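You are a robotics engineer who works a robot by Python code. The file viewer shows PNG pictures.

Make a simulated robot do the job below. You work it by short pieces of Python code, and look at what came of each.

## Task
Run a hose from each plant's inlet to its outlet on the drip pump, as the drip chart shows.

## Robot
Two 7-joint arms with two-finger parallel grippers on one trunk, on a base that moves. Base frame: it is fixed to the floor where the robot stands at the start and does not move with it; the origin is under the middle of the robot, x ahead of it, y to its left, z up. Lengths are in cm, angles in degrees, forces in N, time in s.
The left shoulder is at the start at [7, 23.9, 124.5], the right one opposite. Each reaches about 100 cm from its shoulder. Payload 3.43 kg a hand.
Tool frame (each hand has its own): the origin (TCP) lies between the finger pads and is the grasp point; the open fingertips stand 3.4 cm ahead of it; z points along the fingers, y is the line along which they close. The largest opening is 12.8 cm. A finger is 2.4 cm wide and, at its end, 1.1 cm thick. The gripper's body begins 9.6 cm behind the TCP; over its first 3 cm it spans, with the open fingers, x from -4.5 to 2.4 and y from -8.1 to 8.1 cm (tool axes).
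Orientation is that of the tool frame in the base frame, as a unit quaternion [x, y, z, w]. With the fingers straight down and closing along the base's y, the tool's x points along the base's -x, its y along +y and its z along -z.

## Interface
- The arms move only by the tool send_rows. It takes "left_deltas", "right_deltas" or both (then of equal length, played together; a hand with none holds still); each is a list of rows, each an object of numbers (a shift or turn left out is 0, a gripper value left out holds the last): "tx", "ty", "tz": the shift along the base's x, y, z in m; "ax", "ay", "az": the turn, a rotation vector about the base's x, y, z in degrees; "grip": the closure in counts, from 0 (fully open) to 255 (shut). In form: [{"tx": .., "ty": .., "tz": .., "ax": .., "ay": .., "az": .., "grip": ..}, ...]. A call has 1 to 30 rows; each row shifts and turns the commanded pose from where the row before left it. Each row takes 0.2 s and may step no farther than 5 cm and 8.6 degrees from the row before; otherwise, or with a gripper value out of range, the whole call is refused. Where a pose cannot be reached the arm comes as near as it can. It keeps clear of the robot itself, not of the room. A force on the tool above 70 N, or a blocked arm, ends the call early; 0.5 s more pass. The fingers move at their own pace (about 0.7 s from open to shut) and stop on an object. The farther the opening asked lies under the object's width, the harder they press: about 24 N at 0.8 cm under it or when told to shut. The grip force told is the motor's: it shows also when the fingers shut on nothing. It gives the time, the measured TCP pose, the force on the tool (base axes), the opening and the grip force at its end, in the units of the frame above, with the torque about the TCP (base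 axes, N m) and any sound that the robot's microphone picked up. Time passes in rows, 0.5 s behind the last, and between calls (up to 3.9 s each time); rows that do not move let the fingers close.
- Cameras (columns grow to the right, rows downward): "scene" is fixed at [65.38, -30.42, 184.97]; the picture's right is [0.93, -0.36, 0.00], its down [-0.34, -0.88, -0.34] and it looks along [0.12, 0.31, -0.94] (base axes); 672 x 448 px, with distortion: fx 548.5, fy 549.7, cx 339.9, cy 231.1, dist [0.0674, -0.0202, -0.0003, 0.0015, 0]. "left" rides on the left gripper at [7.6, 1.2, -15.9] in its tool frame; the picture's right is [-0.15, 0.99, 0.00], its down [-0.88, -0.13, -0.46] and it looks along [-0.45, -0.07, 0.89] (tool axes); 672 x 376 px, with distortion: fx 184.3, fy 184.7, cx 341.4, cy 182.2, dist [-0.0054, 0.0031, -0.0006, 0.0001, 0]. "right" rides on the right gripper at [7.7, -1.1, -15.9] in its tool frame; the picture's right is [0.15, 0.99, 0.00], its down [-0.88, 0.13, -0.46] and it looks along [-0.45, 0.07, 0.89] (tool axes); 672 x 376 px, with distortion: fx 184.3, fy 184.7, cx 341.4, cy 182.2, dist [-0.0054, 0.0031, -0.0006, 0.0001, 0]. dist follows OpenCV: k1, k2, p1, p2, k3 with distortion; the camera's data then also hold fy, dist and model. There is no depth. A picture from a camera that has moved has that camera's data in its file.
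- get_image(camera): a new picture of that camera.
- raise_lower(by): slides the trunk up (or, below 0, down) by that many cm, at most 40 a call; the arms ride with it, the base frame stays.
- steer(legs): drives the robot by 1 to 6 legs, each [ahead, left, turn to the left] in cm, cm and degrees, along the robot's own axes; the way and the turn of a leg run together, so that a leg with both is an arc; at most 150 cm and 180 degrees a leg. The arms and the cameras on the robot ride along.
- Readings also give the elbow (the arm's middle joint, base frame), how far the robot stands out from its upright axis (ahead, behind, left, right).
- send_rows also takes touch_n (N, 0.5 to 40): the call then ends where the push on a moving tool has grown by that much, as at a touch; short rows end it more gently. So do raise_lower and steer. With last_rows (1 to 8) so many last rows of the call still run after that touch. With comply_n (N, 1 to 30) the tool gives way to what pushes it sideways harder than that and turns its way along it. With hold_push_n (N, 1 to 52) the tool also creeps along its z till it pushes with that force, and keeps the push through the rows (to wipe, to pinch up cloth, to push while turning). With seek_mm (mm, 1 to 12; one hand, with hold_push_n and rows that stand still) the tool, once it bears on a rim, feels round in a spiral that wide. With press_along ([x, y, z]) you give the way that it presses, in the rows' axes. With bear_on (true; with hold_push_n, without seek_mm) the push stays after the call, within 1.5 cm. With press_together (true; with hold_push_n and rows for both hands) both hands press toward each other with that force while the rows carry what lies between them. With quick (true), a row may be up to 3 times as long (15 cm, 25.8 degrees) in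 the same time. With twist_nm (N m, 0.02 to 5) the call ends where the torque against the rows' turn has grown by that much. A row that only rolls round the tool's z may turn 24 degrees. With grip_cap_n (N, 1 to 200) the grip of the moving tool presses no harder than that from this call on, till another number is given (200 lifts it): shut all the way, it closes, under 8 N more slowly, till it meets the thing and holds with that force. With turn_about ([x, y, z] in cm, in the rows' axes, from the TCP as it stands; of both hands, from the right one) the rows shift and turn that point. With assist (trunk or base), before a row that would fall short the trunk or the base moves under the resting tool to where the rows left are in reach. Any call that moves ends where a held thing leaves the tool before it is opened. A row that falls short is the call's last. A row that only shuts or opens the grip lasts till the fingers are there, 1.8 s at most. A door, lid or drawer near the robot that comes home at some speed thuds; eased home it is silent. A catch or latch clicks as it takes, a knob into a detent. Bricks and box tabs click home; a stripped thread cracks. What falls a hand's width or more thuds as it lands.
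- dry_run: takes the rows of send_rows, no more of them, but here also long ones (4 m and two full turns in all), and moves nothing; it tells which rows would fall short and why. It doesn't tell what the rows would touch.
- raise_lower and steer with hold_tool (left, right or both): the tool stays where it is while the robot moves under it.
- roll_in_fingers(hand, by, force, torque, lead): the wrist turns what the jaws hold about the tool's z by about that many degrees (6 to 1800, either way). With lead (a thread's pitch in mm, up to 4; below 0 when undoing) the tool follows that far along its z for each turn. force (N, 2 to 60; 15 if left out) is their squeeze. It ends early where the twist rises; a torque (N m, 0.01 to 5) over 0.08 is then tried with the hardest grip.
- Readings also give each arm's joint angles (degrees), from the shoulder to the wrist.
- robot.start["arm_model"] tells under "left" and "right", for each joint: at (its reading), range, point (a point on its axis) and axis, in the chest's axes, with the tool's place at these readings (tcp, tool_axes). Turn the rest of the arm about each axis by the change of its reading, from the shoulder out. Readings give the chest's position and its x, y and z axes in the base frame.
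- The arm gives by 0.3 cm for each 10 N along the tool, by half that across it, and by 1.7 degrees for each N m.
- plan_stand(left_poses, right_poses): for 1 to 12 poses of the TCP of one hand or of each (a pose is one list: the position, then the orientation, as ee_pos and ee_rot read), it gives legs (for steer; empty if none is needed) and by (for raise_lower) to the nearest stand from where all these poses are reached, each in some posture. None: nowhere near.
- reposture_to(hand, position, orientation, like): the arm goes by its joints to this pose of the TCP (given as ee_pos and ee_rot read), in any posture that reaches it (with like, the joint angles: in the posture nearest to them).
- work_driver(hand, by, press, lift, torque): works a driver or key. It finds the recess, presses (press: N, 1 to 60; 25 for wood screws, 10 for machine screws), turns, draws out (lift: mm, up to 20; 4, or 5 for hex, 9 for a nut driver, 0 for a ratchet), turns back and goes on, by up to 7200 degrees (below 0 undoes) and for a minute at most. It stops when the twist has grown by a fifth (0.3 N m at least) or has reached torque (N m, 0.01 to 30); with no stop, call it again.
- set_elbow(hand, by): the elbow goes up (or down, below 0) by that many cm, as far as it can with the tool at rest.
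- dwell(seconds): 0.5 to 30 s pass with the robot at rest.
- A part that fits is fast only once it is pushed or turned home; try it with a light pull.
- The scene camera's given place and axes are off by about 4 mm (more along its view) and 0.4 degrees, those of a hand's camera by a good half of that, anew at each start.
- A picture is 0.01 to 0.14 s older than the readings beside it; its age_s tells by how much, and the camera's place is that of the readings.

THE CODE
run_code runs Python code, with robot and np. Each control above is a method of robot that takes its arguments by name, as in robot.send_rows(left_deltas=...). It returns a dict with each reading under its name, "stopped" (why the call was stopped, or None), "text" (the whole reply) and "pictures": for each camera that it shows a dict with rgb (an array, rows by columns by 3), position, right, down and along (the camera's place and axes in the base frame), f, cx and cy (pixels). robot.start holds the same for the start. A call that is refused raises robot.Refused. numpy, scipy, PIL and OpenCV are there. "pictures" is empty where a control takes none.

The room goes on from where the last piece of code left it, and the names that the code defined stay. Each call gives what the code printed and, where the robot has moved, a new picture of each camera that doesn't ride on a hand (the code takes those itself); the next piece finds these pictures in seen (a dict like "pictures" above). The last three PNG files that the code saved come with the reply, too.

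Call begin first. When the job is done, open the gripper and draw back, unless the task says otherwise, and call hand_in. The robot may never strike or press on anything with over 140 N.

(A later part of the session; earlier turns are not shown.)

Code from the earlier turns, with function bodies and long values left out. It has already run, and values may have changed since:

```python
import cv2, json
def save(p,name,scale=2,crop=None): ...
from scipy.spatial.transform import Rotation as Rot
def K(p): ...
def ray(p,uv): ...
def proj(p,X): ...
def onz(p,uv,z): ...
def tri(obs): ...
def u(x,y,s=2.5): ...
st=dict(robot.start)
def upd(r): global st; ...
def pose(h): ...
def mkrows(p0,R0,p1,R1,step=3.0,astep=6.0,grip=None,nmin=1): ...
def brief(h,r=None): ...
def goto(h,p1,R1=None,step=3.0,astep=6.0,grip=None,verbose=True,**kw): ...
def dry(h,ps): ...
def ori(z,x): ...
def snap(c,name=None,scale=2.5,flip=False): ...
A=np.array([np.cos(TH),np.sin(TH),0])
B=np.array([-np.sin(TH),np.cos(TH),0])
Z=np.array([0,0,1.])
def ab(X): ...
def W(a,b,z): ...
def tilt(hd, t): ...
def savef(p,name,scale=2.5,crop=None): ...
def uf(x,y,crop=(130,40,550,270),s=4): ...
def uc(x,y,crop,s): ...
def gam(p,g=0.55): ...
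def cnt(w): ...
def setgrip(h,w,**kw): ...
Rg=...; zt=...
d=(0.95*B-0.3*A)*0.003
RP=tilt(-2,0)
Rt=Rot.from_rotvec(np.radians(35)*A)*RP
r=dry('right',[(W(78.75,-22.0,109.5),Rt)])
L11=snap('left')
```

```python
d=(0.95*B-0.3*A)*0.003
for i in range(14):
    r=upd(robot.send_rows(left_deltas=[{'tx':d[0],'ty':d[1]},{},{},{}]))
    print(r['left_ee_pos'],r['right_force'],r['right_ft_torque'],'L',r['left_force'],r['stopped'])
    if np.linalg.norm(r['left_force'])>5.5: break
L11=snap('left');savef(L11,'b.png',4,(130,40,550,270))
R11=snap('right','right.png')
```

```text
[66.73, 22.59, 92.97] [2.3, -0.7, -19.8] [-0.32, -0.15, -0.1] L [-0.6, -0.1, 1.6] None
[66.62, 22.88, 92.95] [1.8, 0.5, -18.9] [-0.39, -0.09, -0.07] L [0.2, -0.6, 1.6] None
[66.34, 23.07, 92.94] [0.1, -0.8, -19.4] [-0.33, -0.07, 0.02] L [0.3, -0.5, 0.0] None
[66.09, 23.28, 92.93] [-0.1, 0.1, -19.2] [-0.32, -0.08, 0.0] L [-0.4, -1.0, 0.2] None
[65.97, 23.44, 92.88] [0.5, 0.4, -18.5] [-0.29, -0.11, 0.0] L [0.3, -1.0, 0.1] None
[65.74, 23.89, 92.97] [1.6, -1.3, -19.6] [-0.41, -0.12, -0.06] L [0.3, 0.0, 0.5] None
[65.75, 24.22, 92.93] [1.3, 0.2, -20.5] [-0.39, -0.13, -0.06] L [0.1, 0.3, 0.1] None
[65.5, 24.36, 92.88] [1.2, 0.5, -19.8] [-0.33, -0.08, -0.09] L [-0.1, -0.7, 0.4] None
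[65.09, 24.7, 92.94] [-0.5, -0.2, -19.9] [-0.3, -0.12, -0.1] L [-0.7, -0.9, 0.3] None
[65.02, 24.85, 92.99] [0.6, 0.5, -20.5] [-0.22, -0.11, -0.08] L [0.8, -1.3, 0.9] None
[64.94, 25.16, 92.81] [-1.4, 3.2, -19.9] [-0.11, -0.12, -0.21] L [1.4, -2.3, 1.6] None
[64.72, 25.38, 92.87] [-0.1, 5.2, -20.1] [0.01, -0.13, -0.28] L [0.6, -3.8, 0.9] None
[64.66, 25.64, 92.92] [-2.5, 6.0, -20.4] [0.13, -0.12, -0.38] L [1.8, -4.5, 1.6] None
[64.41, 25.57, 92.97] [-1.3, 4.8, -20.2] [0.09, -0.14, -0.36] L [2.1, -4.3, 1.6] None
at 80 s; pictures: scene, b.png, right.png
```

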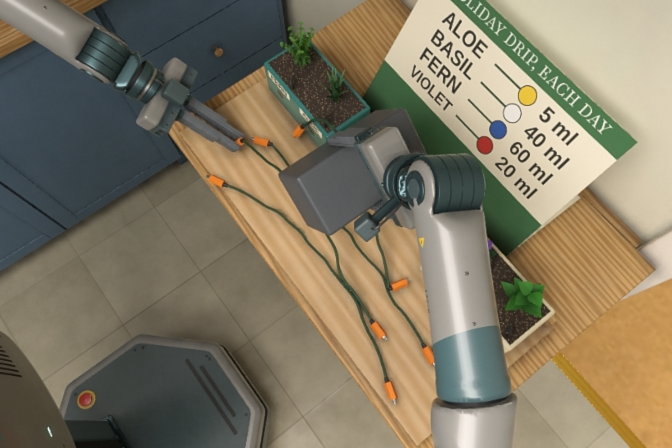

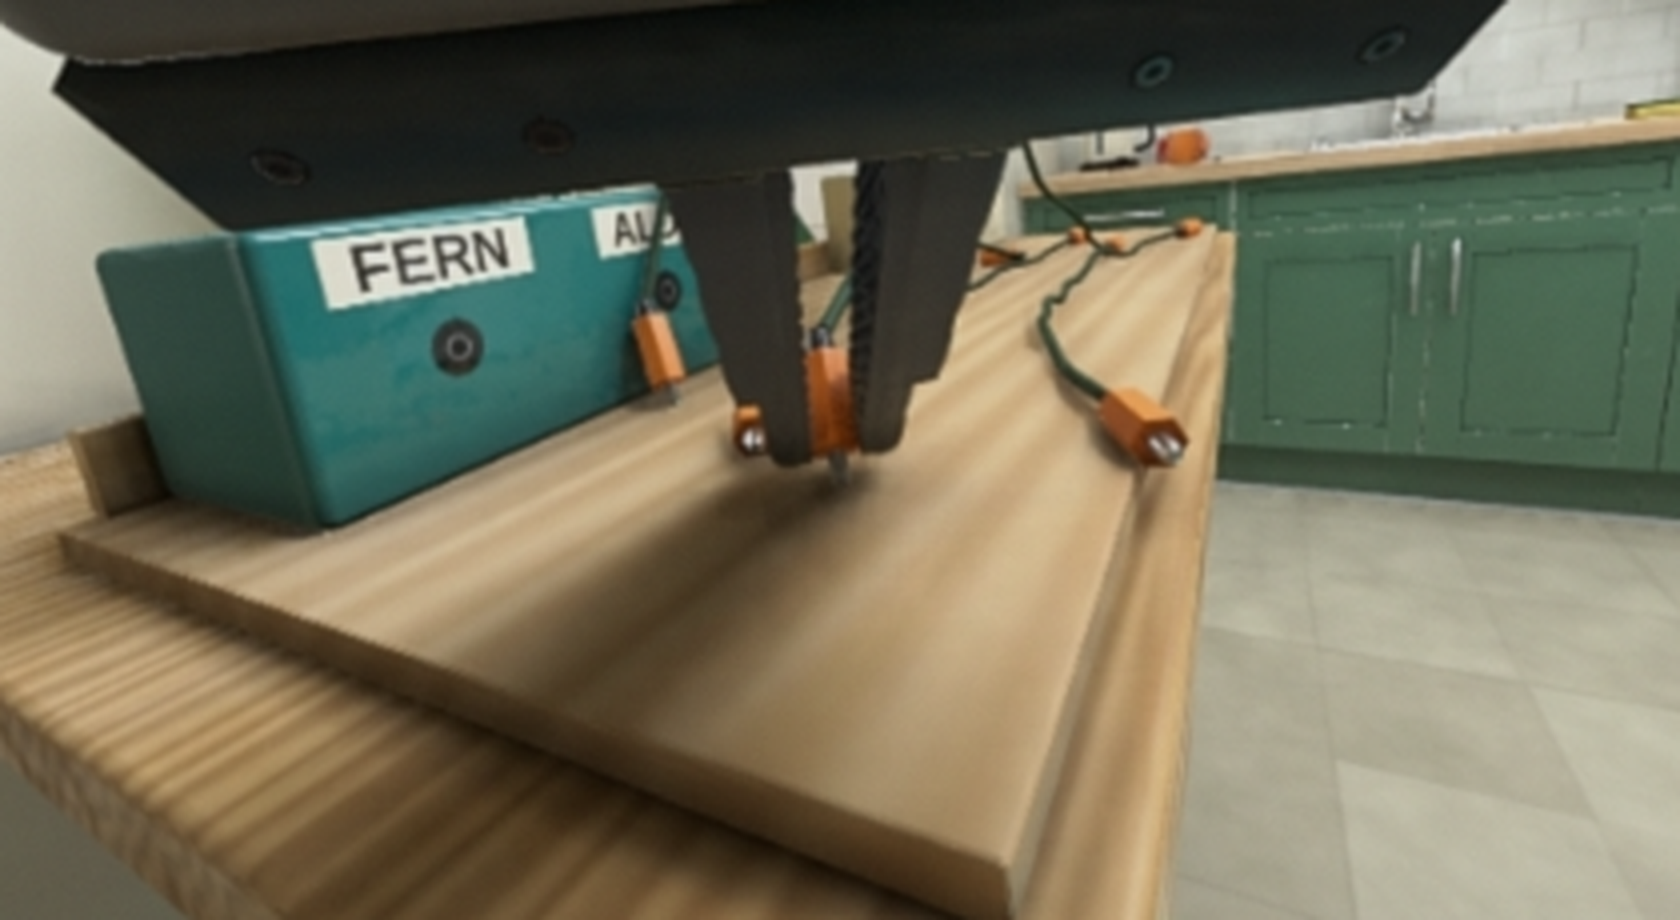

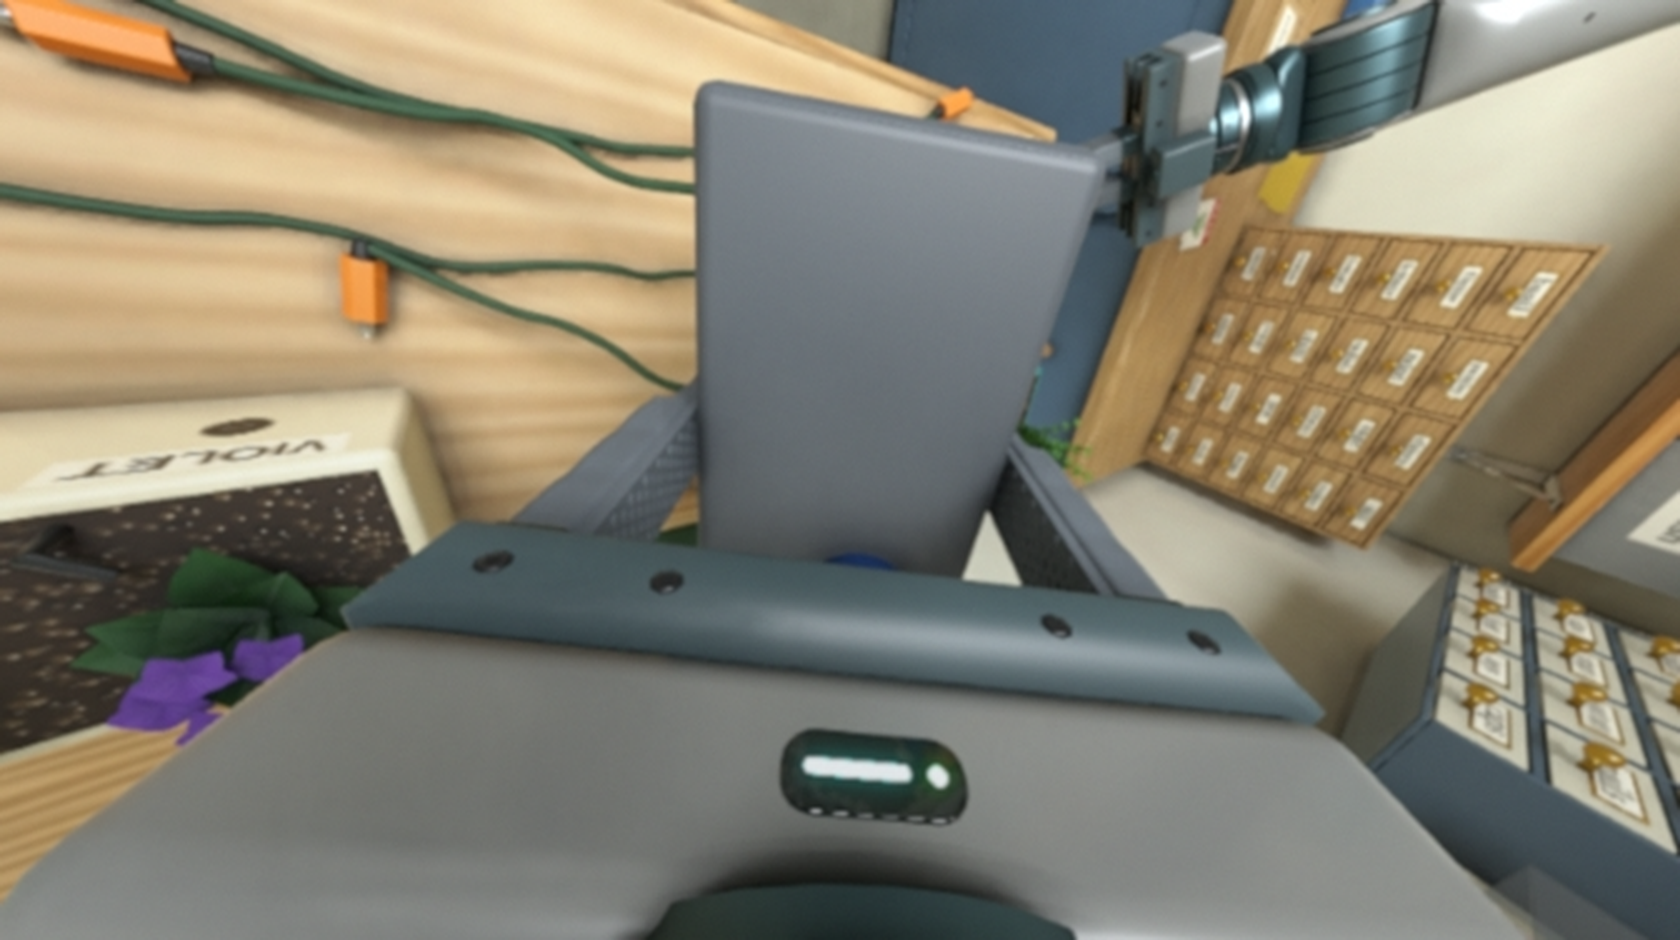

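```python
r=upd(robot.send_rows(left_deltas=[{'tx':-d[0],'ty':-d[1]}]*7));brief('left');print(r['right_width'],r['right_ft_torque'])
print(ab(pose('left')[0]))
# lay the plug down and let go
goto('left',W(67.5,2.0,92.4),Rg,step=0.5,touch_n=3)
setgrip('left',2.6)
goto('left',pose('left')[0]-4*zt+np.array([0,0,1.5]),Rg,step=1)
setgrip('left',12.8)
r=dry('left',[(W(68,0,99),tilt(-65,74))])
```

```text
left pos [65.59 24.31 93.02] F [-0.2, 0.3, -0.2] w 1.19 gf 23.8 J [105.6, 61.3, -140.8, 118.9, -125.3, 4.2, -156.3] stopped None
10.22 [-0.24, -0.05, 0.0]
[69.83  4.07 93.02]
left pos [65.21 23.85 92.92] F [-0.1, -0.1, 0.3] w 1.19 gf 24.3 J [103.8, 62.1, -138.4, 119.8, -125.9, 5.8, -156.3] stopped stopped in row 4 (left hand): the force on the tool changed by as much as was asked; the commanded pose now lies on the row's line, as far along as the tool got
   err [1.24 2.2  0.52] 0.31
left pos [65.34 23.74 92.92] F [0.3, 0.5, 0.1] w 2.61 gf 0.0 J [104.0, 62.0, -138.7, 119.7, -125.7, 5.6, -156.3] stopped None
left pos [63.73 24.83 95.47] F [-0.4, -0.3, -0.5] w 2.61 gf 0.1 J [114.2, 63.4, -147.3, 122.5, -113.4, 4.6, -167.3] stopped None
   err [ 0.74 -0.88 -1.52] 0.57
left pos [63.78 24.8  95.5 ] F [-0.4, 0.3, -0.5] w 12.81 gf 0.1 J [114.3, 63.3, -147.3, 122.4, -111.0, 4.5, -169.4] stopped None
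every row is in reach
at 88 s; pictures: scene
```

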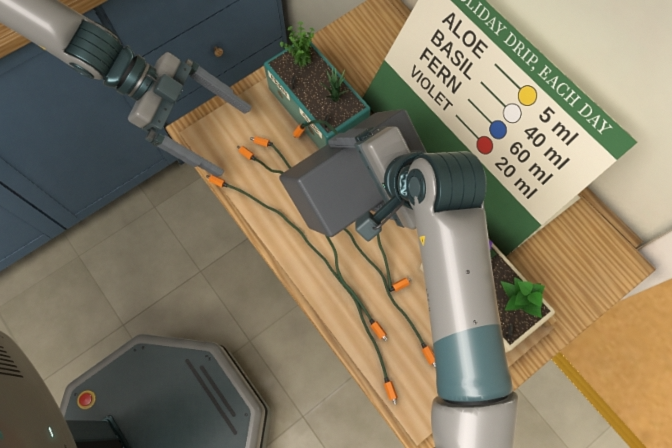

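```python
goto('left',W(68,1,99),tilt(-65,74),step=1,astep=3)
goto('left',W(69,-3,99),tilt(-68,76),step=1,astep=3,touch_n=4)
L12=snap('left');savef(L12,'a.png',4,(130,40,550,270));savef(gam(L12),'b.png',10,(270,150,420,240))
```

```text
left pos [64.61 20.87 99.09] F [-0.5, 0.7, 0.8] w 12.81 gf 0.1 J [93.5, 68.2, -128.1, 117.7, -142.2, -18.0, -149.3] stopped None
   err [-0.13  0.03  0.09] 0.25
left pos [67.04 17.46 98.81] F [0.2, 0.4, 0.6] w 12.81 gf 0.0 J [88.1, 63.4, -122.4, 115.8, -139.4, -18.4, -152.1] stopped None
   err [ 0.18  0.16 -0.19] 0.25
at 93 s; pictures: scene, a.png, b.png
```

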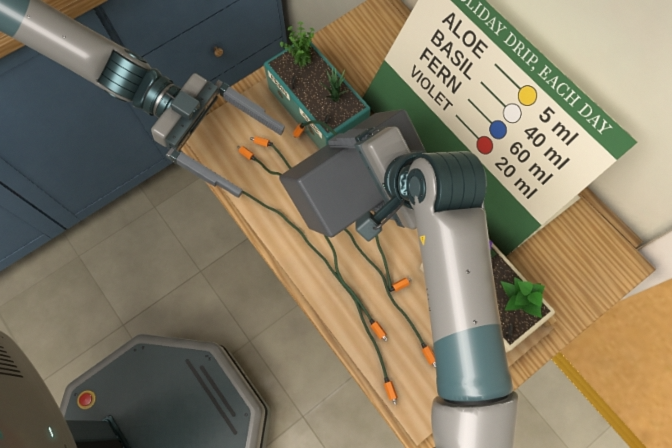

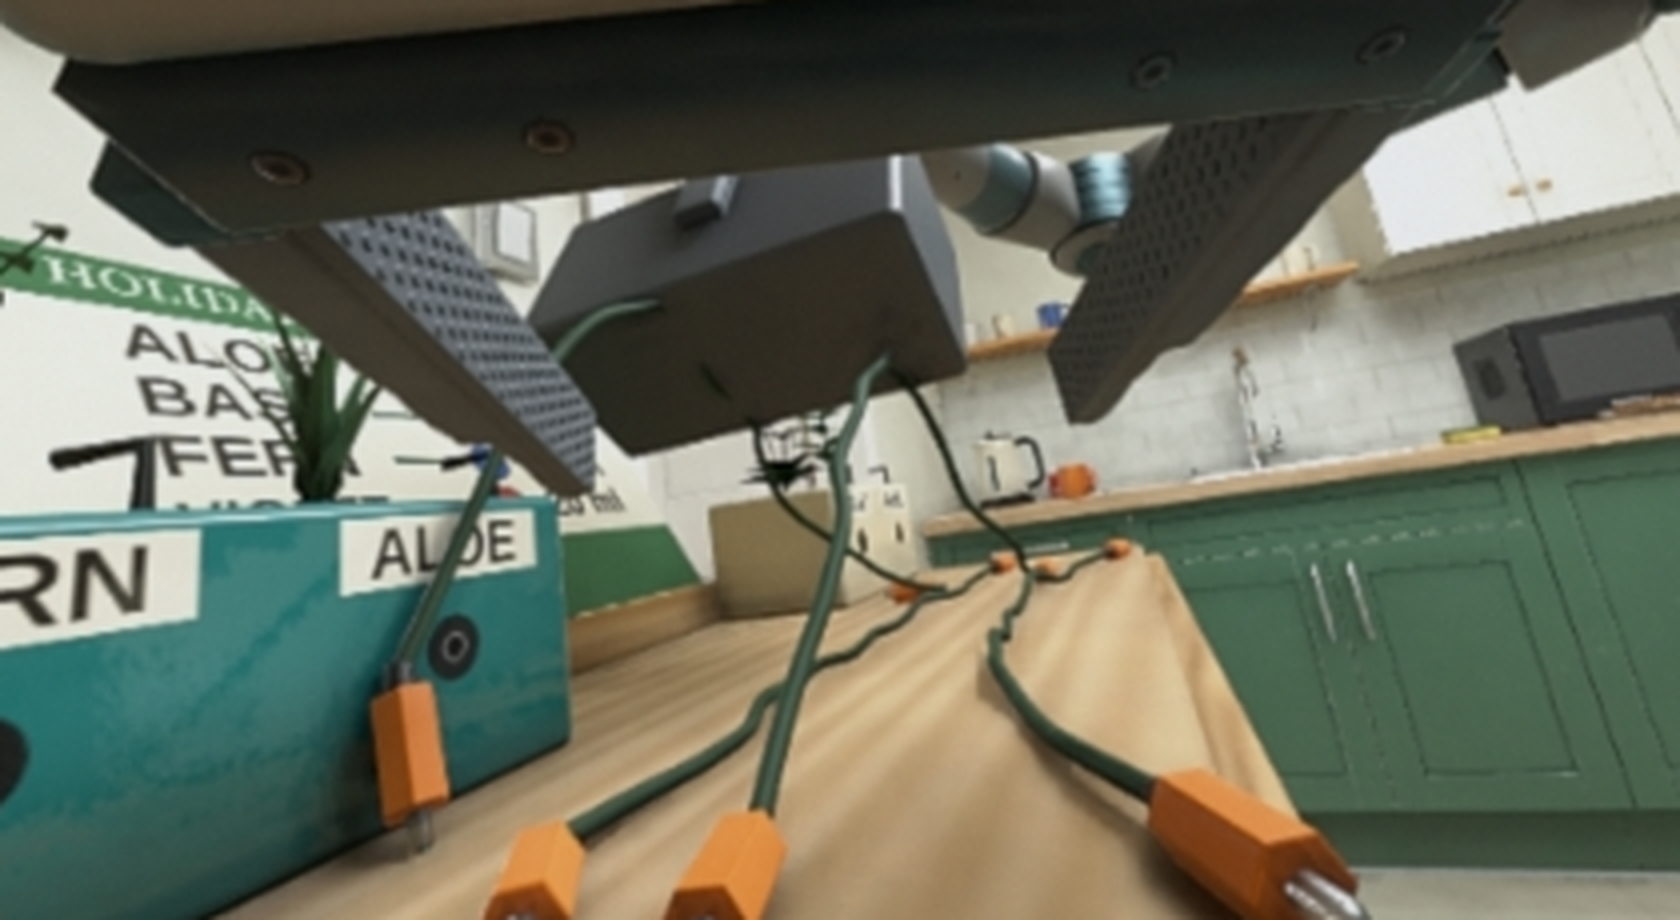

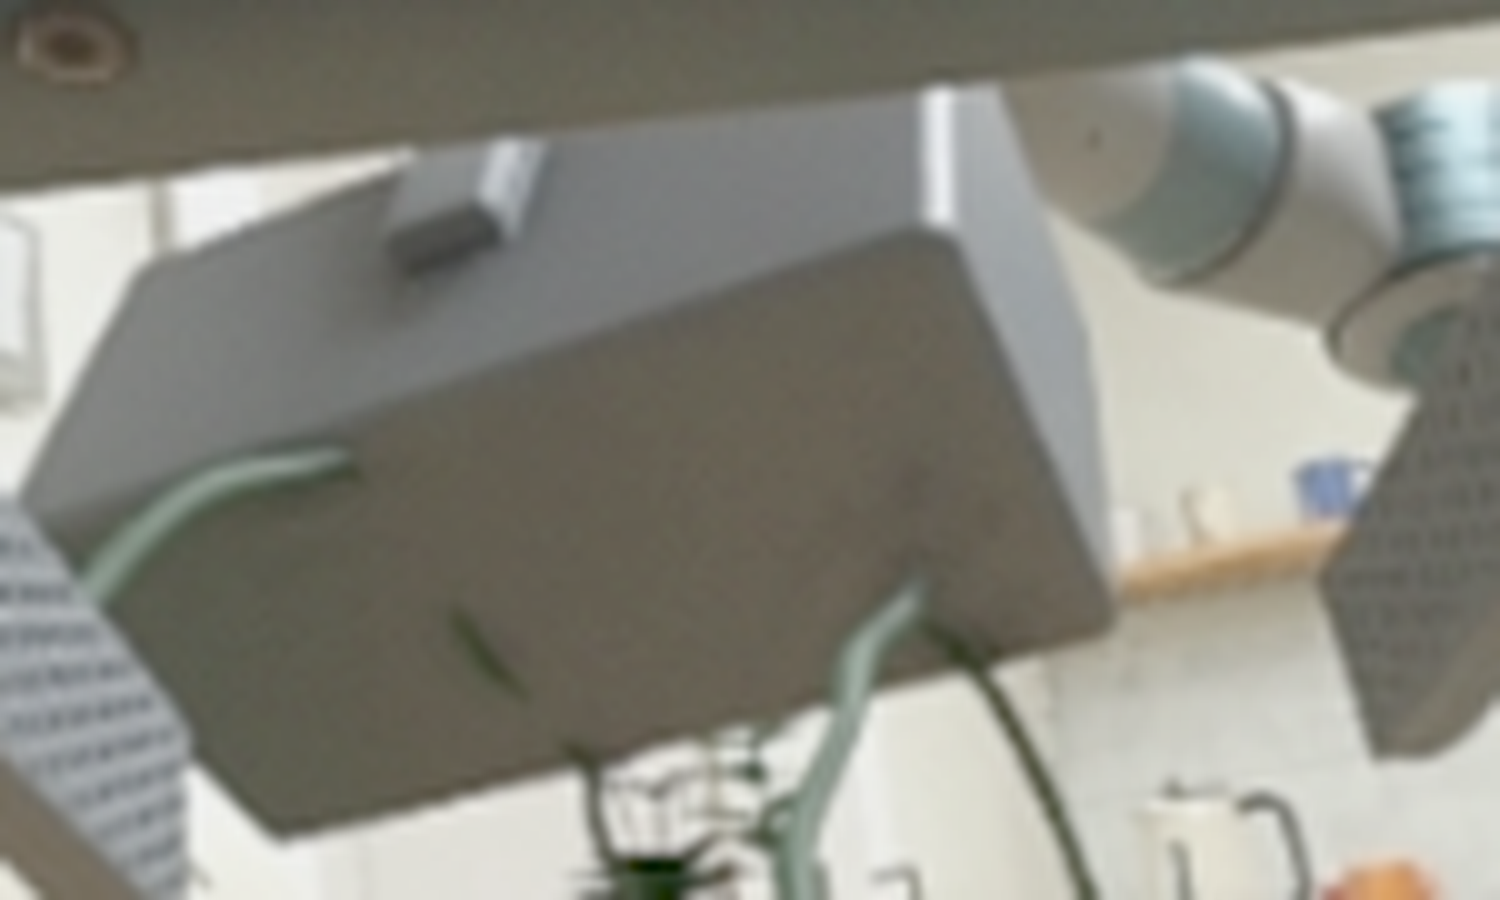

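```python
goto('left',W(67,3,104),tilt(-55,60),step=1.5,astep=4)
r=dry('left',[(W(68,6,108),tilt(-20,20)),(W(69,6,106),tilt(40,0)),(W(69,5,102),tilt(100,-10))])
Rt2=Rot.from_rotvec(np.radians(-38)*Z)*Rot.from_rotvec(np.radians(65)*A)*RP
r2=dry('right',[(W(73,-27,105),Rt2)])
if 'every row' in r['text']:
    goto('left',W(68,6,108),tilt(-20,20));goto('left',W(69,6,106),tilt(40,0));goto('left',W(69,5,102),tilt(100,-10))
L13=snap('left');savef(L13,'a.png',2.5)
```

```text
left pos [ 63.27  22.4  103.98] F [0.0, 0.3, 0.1] w 12.81 gf 0.0 J [121.7, 69.2, -145.8, 130.2, -137.4, 4.5, -139.8] stopped None
   err [ 0.07 -0.06 -0.02] 0.37
every row is in reach
every row is in reach
left pos [ 63.25  25.75 108.09] F [-0.1, 0.1, 0.4] w 12.81 gf 0.0 J [124.7, 55.0, -124.7, 128.1, -94.3, 60.9, -128.1] stopped None
   err [-0.02  0.13  0.09] 0.31
left pos [ 64.22  25.75 106.  ] F [0.2, 0.1, 0.4] w 12.81 gf 0.1 J [119.1, 45.1, -122.6, 112.7, -75.2, 72.7, -80.3] stopped None
   err [-0.01 -0.16  0.  ] 0.21
left pos [ 64.51  24.98 102.08] F [0.0, -0.3, 0.3] w 12.81 gf 0.2 J [114.8, 49.7, -123.2, 114.0, -76.7, 62.1, -23.1] stopped None
   err [-0.01  0.02  0.08] 0.28
at 105 s; pictures: scene, a.png
```

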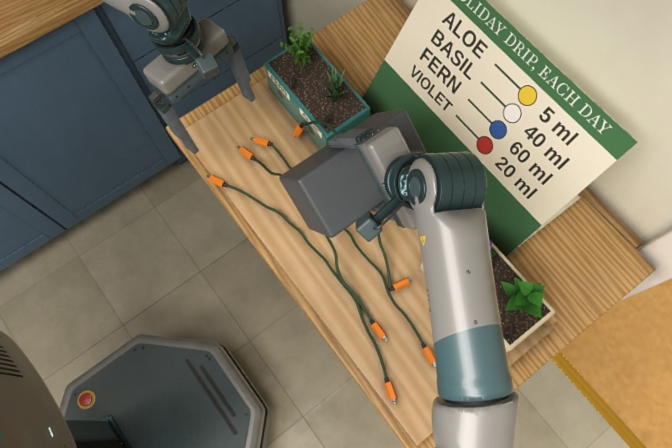

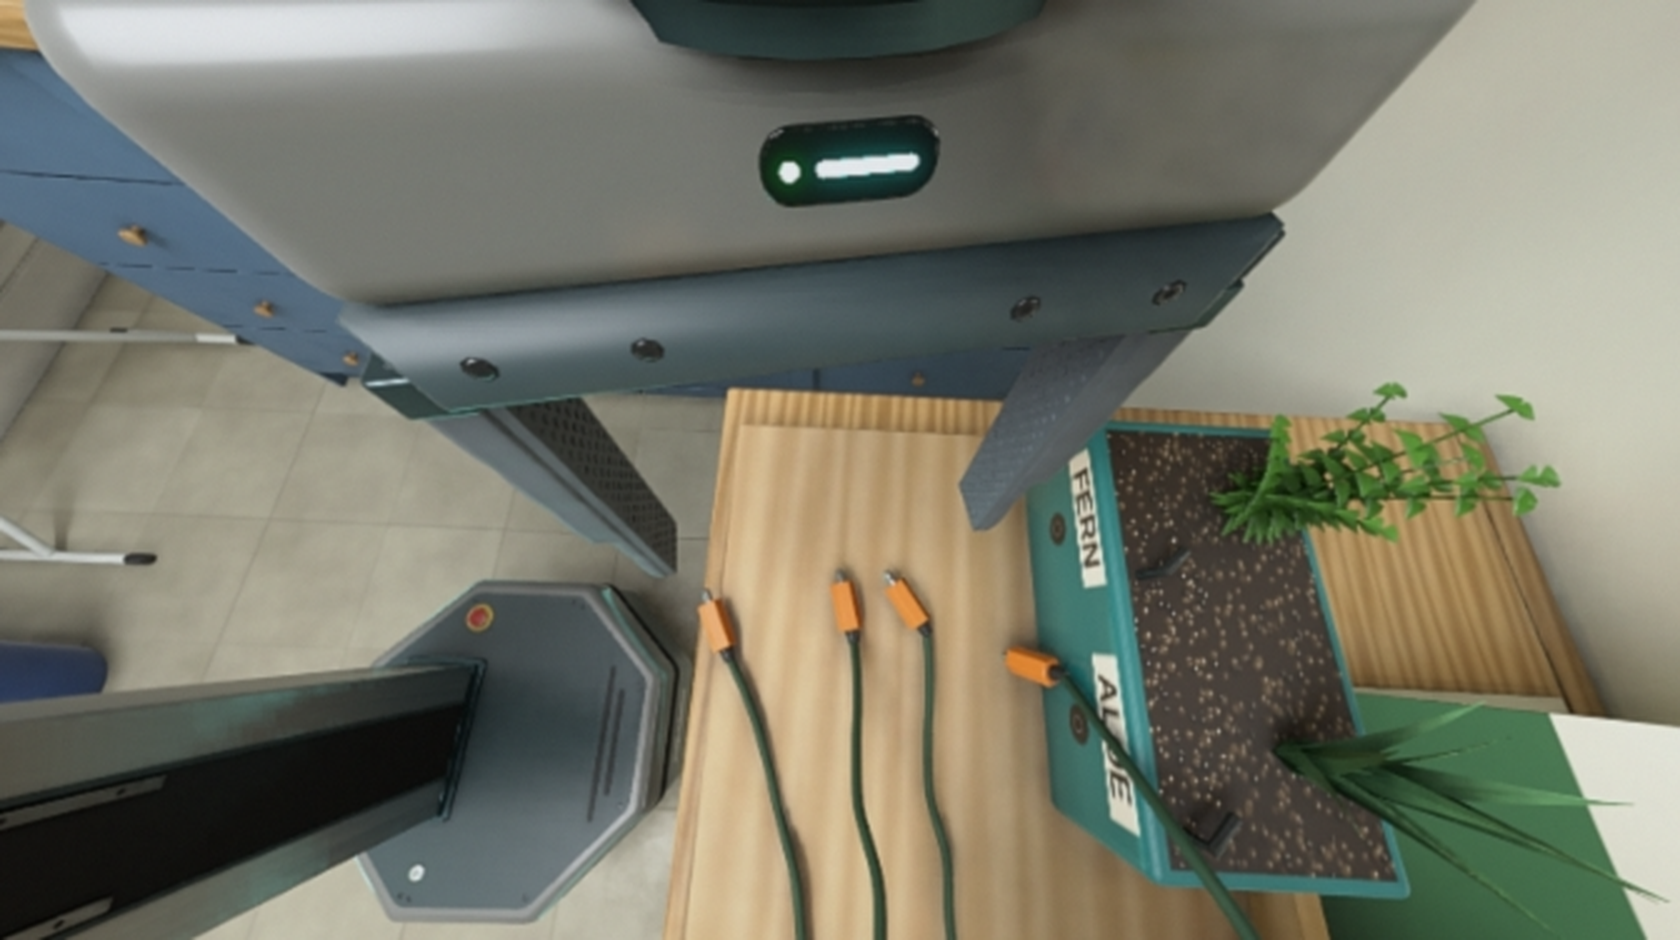

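```python
goto('right',W(73,-27,105),Rt2,step=0.4,astep=1.7)
print(st['right_ft_torque'])
from scipy import ndimage as ndi
ZB=89.2; ZP=89.93
def omask(p):
    im=np.asarray(p['rgb']).astype(float)+1
    r,g,b=im[...,0],im[...,1],im[...,2]
    return ((r-b)/r>0.62)&(r>70)&(g/r<0.70)&(g/r>0.25)&((r-g)>35)
def rays(p,uv):
    x=cv2.undistortPoints(np.array(uv,float).reshape(-1,1,2),K(p),np.array(p['dist'],float)).reshape(-1,2)
    d=x[:,:1]*p['right']+x[:,1:]*p['down']+p['along']
    return np.array(p['position']),d/np.linalg.norm(d,axis=1,keepdims=True)
def plugs(p,z=ZP,minpx=25):
    m=omask(p);lab,n=ndi.label(m);out=[]
    for i in range(1,n+1):
        v,uu=np.nonzero(lab==i)
        if len(v)<minpx: continue
        o,d=rays(p,np.stack([uu,v],1));X=o+d*((z-o[2])/d[:,2:]);Q=np.stack([X@A,X@B],1)
        w=np.abs(1/d[:,2]**3)*(d@p['along'])**3
        c=(Q*w[:,None]).sum(0)/w.sum();C=((Q-c).T*w)@(Q-c)/w.sum();ev,V=np.linalg.eigh(C)
        if not(55<c[0]<95 and -62<c[1]<18): continue
        ang=np.degrees(np.arctan2(V[1,1],V[0,1]))%180
        out.append(dict(c=c,ang=ang,L=np.sqrt(12*ev[1]),Wd=np.sqrt(12*ev[0]),n=len(v),uv=(uu.mean(),v.mean())))
        print('plug',c,'ang %.1f L %.2f W %.2f n %d'%(ang,out[-1]['L'],out[-1]['Wd'],len(v)),np.array(out[-1]['uv']))
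    return out
L13=snap('left');savef(L13,'a.png',2.5);ps=plugs(L13)
R13=snap('right','right.png')
```

```text
right pos [ 77.37  -4.65 105.26] F [0.7, -0.2, -19.3] w 10.22 gf 23.9 J [53.6, 47.9, -60.5, 127.8, -133.5, 43.6, -61.2] stopped None
   err [-0.33 -0.17  0.26] 0.34
[-0.42, 0.17, -0.02]
plug [63.41  0.26] ang 114.5 L 2.65 W 0.45 n 56 [380.95 127.09]
plug [74.51  1.7 ] ang 126.3 L 2.49 W 1.37 n 148 [307.9  134.71]
plug [71.05  2.55] ang 125.2 L 2.48 W 1.35 n 141 [330.26 141.06]
at 113 s; pictures: scene, a.png, right.png
```

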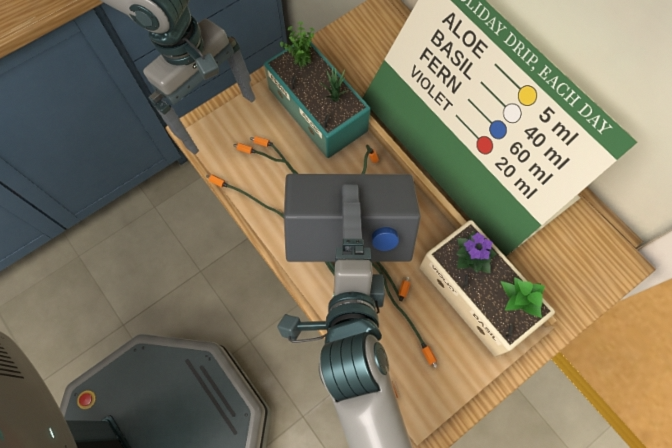

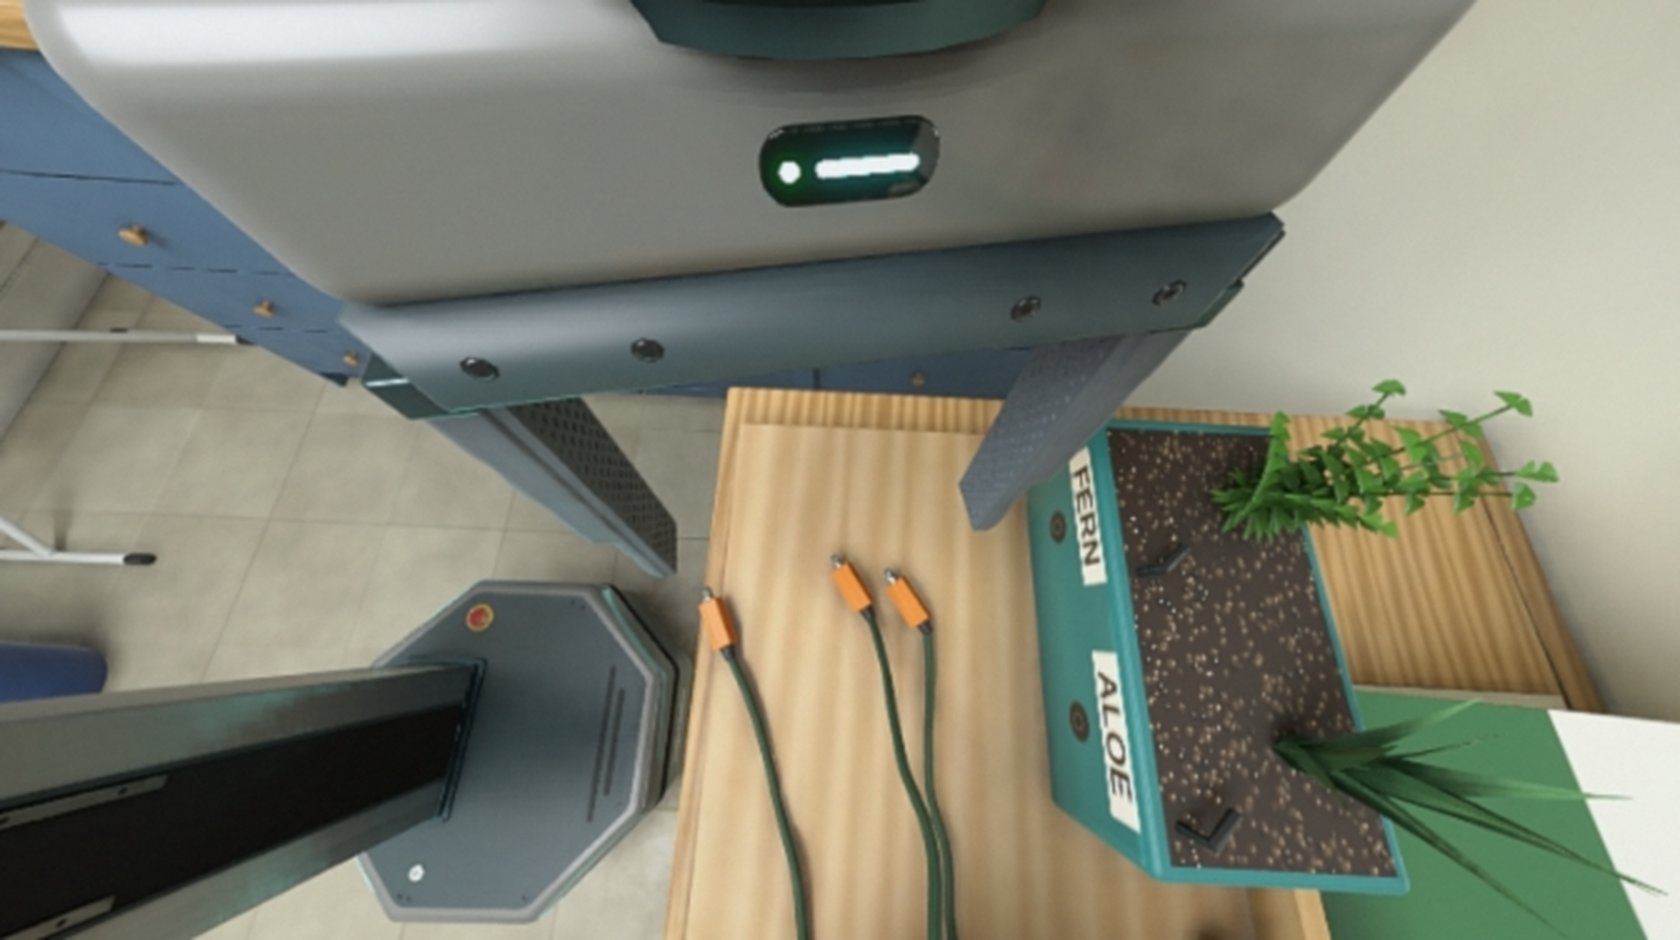

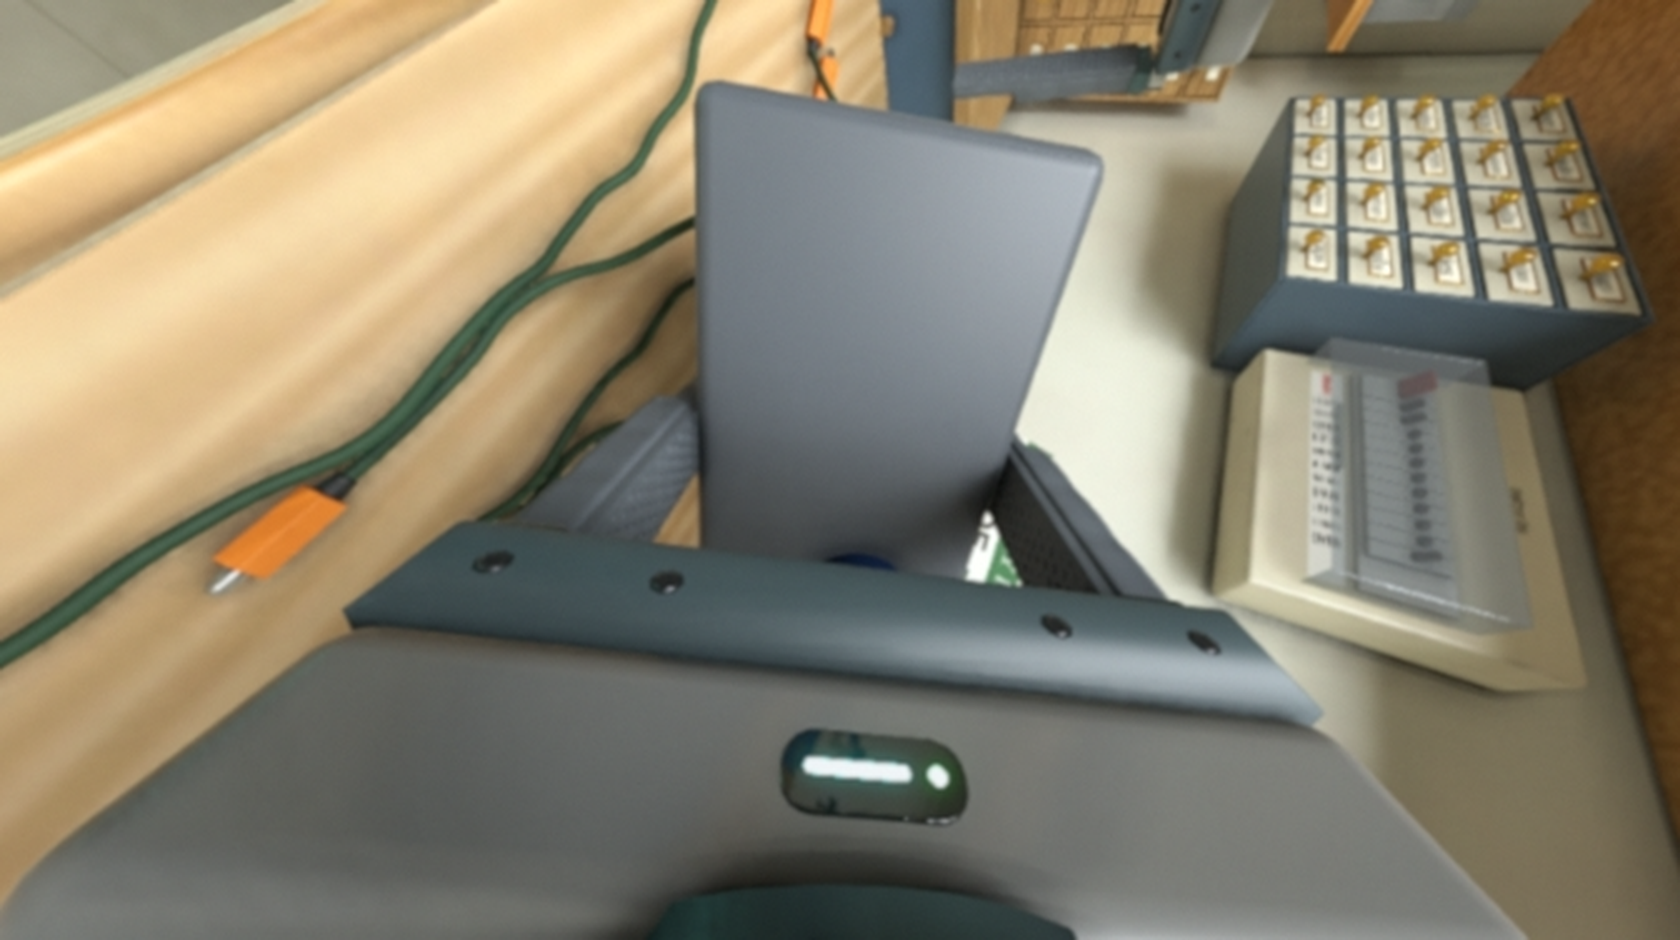

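```python
def omask(p):
    im=np.asarray(p['rgb']).astype(float)+1
    r,g,b=im[...,0],im[...,1],im[...,2]
    return ((r-b)/r>0.53)&(r>70)&(g/r<0.70)&(g/r>0.25)&((r-g)>35)
ps=plugs(L13)
setgrip('left',2.4)
Rg=tilt(125,0)
goto('left',W(71.0,2.7,95.5),Rg,step=1.5)
L14=snap('left');savef(L14,'a.png',6,(240,70,440,230));ps=plugs(L14)
```

```text
plug [63.42  0.29] ang 115.3 L 2.75 W 0.58 n 76 [380.86 127.28]
plug [74.47  1.71] ang 125.7 L 2.67 W 1.46 n 169 [308.14 134.79]
plug [71.07  2.54] ang 125.6 L 2.70 W 1.45 n 167 [330.11 140.95]
left pos [ 64.45  24.93 102.11] F [0.2, 0.2, 0.8] w 2.36 gf 0.1 J [114.9, 49.6, -123.0, 113.6, -76.1, 62.5, -23.5] stopped None
left pos [67.24 23.33 95.32] F [-0.1, 0.0, -0.4] w 2.36 gf 0.1 J [107.7, 38.8, -125.0, 108.3, -84.0, 63.5, 9.6] stopped None
   err [ 0.13 -0.01 -0.18] 0.4
plug [74.33  1.65] ang 122.8 L 2.95 W 1.51 n 330 [319.87 139.63]
plug [71.35  2.11] ang 127.3 L 2.91 W 1.48 n 283 [340.88 154.06]
plug [63.26  0.25] ang 117.6 L 2.95 W 0.72 n 125 [404.77 169.26]
plug [56.89 -3.3 ] ang 11.3 L 0.72 W 0.71 n 32 [463.12 167.59]
at 115 s; pictures: scene, a.png
```

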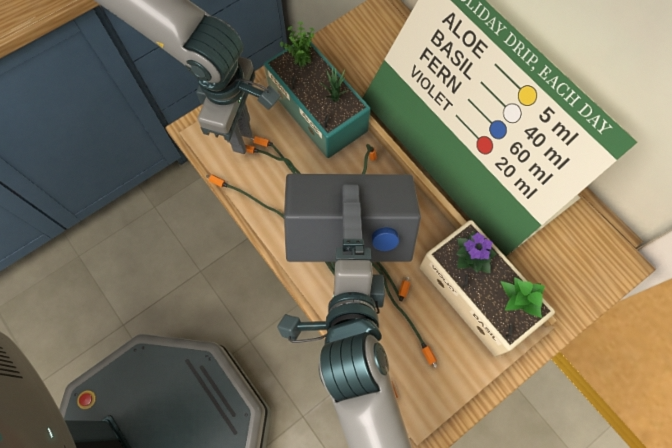

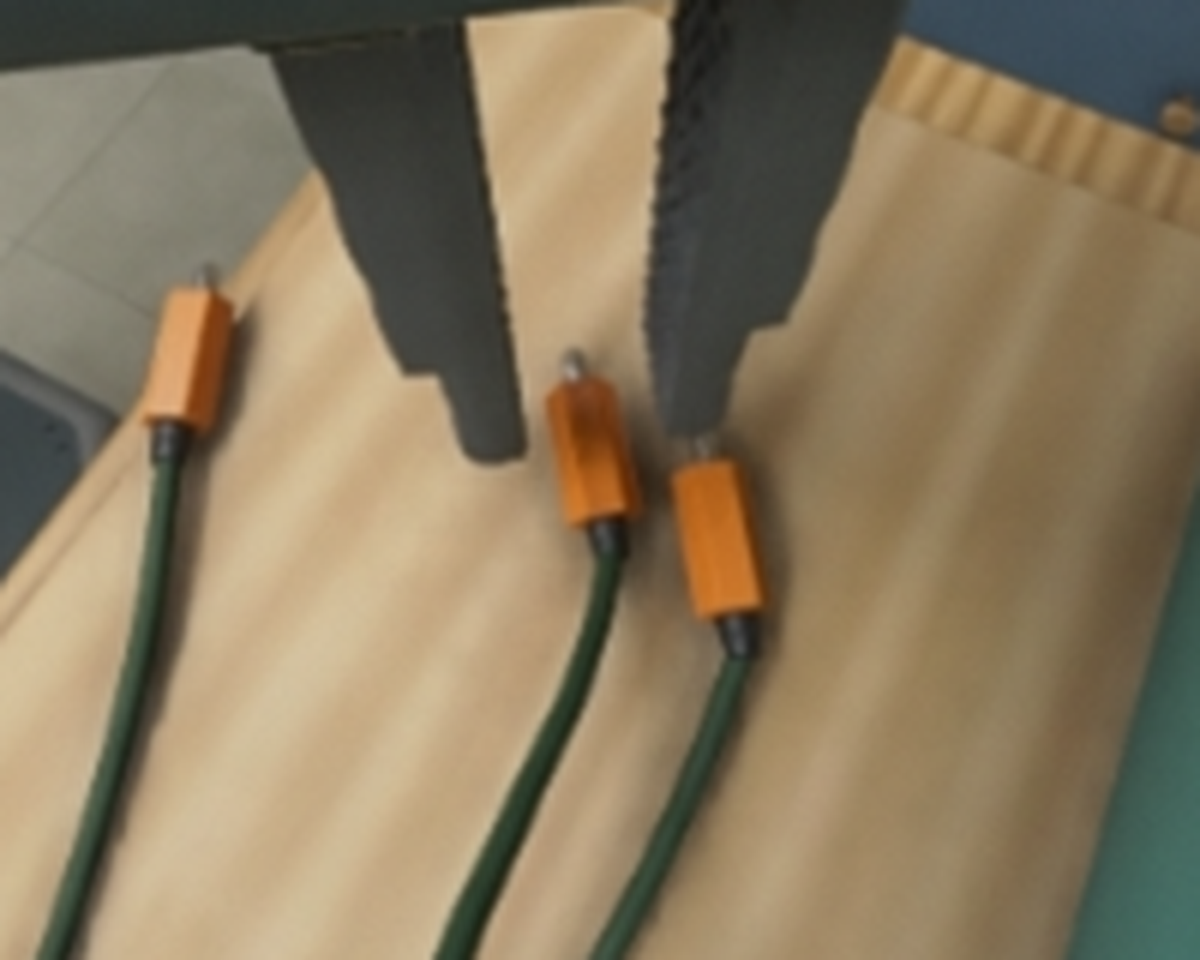

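```python
Rg=tilt(127,0)
goto('left',W(71.05,2.25,94.2),Rg,step=0.6)
r=goto('left',W(71.05,2.25,92.0),Rg,step=0.15,touch_n=3)
print(ab(pose('left')[0]))
upd(robot.send_rows(left_deltas=[{'tz':0.001}]));brief('left')
setgrip('left',0)
L15=snap('left');savef(L15,'a.png',6,(240,70,440,230))
```

```text
left pos [67.35 22.89 94.29] F [1.0, 1.5, -0.5] w 2.36 gf 0.1 J [106.6, 38.2, -125.2, 108.1, -84.9, 62.7, 11.8] stopped None
   err [ 0.06 -0.03  0.09] 0.3
left pos [67.17 22.88 93.85] F [-1.3, 0.2, 1.9] w 2.35 gf 0.1 J [106.0, 38.1, -125.2, 108.0, -85.4, 62.5, 12.1] stopped stopped in row 6 (left hand): the force on the tool changed by as much as was asked; the commanded pose now lies on the row's line, as far along as the tool got
   err [-0.12 -0.04  1.85] 0.36
[70.92  2.24 93.85]
left pos [67.27 22.8  94.06] F [0.2, -0.6, -0.4] w 2.36 gf 0.0 J [106.1, 38.1, -125.1, 108.0, -85.2, 62.6, 12.0] stopped None
left pos [67.23 22.78 93.99] F [0.0, -1.2, 1.4] w 0.0 gf 19.0 J [106.1, 38.1, -125.1, 107.9, -85.2, 62.6, 11.9] stopped None
at 124 s; pictures: scene, a.png
```

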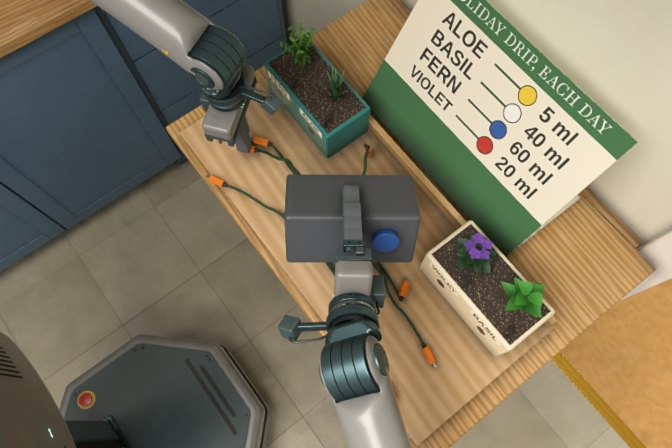

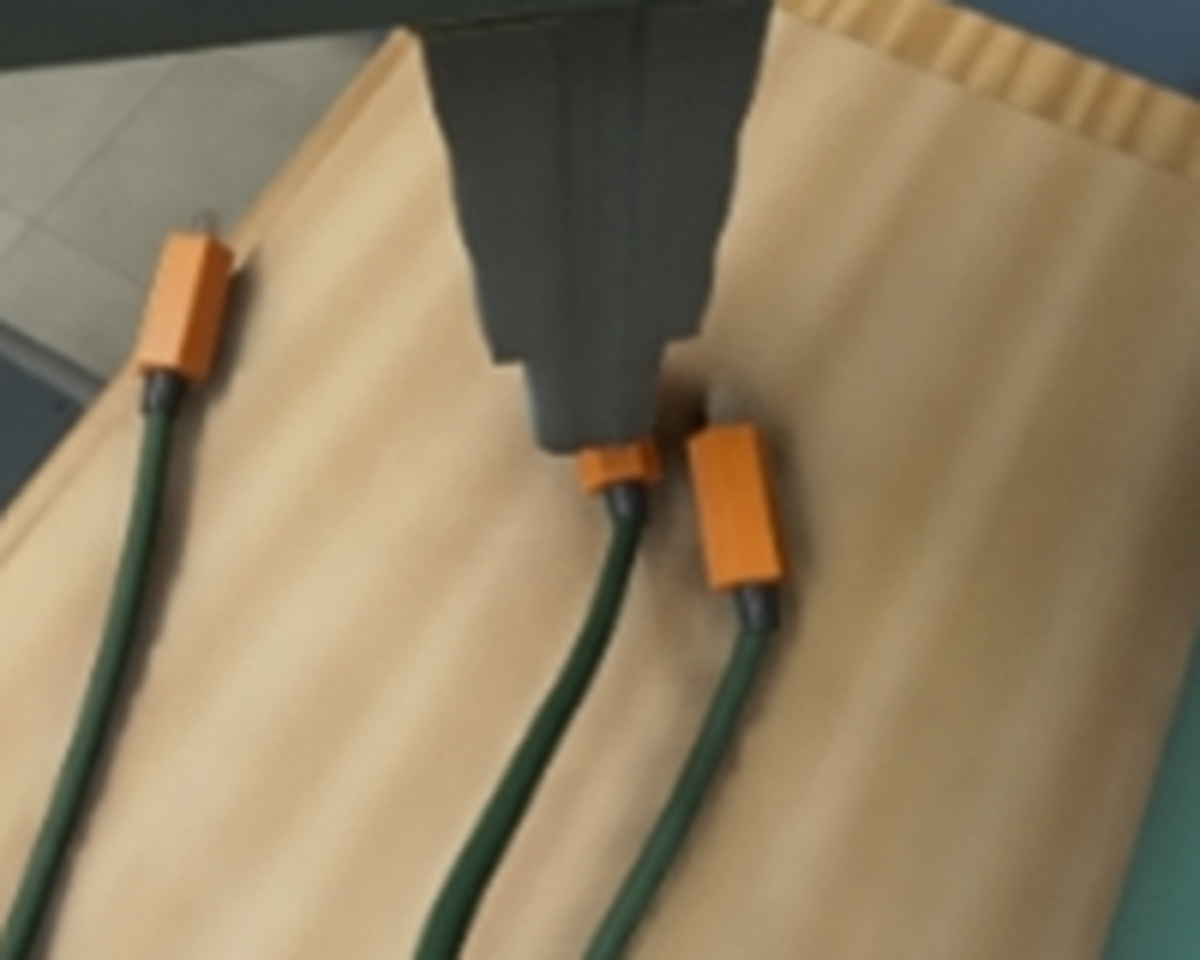

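```python
cz=(240,70,440,230)
p,Rr=pose('left')
print('tip proj',proj(L15,p+Rr.apply([1.2,0,3.4])),'seen',uf(603,450,cz,6))
upd(robot.send_rows(left_deltas=[{'tz':0.008}]));setgrip('left',2.5)
L14=snap('left');ps=plugs(L14)
pl=min(ps,key=lambda q:np.linalg.norm(q['c']-[71.3,2.1]))
p,Rr=pose('left');print('plug in tool',Rr.inv().apply(W(*pl['c'],ZP)-p))
savef(L14,'a.png',6,cz)
```

```text
tip proj [340.25 154.17] seen (338.9166666666667, 154.41666666666669)
left pos [67.22 22.95 94.66] F [-0.5, 0.4, 0.2] w 2.46 gf 0.1 J [106.8, 38.6, -124.7, 108.3, -84.7, 63.1, 11.6] stopped None
plug [74.3   1.61] ang 122.6 L 2.99 W 1.54 n 357 [318.31 142.45]
plug [71.41  2.05] ang 128.7 L 2.92 W 1.56 n 317 [338.93 157.28]
plug [63.3   0.12] ang 113.5 L 3.03 W 0.89 n 138 [404.32 173.95]
plug [57.42 -3.46] ang 151.4 L 0.72 W 0.65 n 30 [460.57 171.8 ]
plug in tool [ 0.44 -0.16  4.73]
at 127 s; pictures: scene, a.png
```

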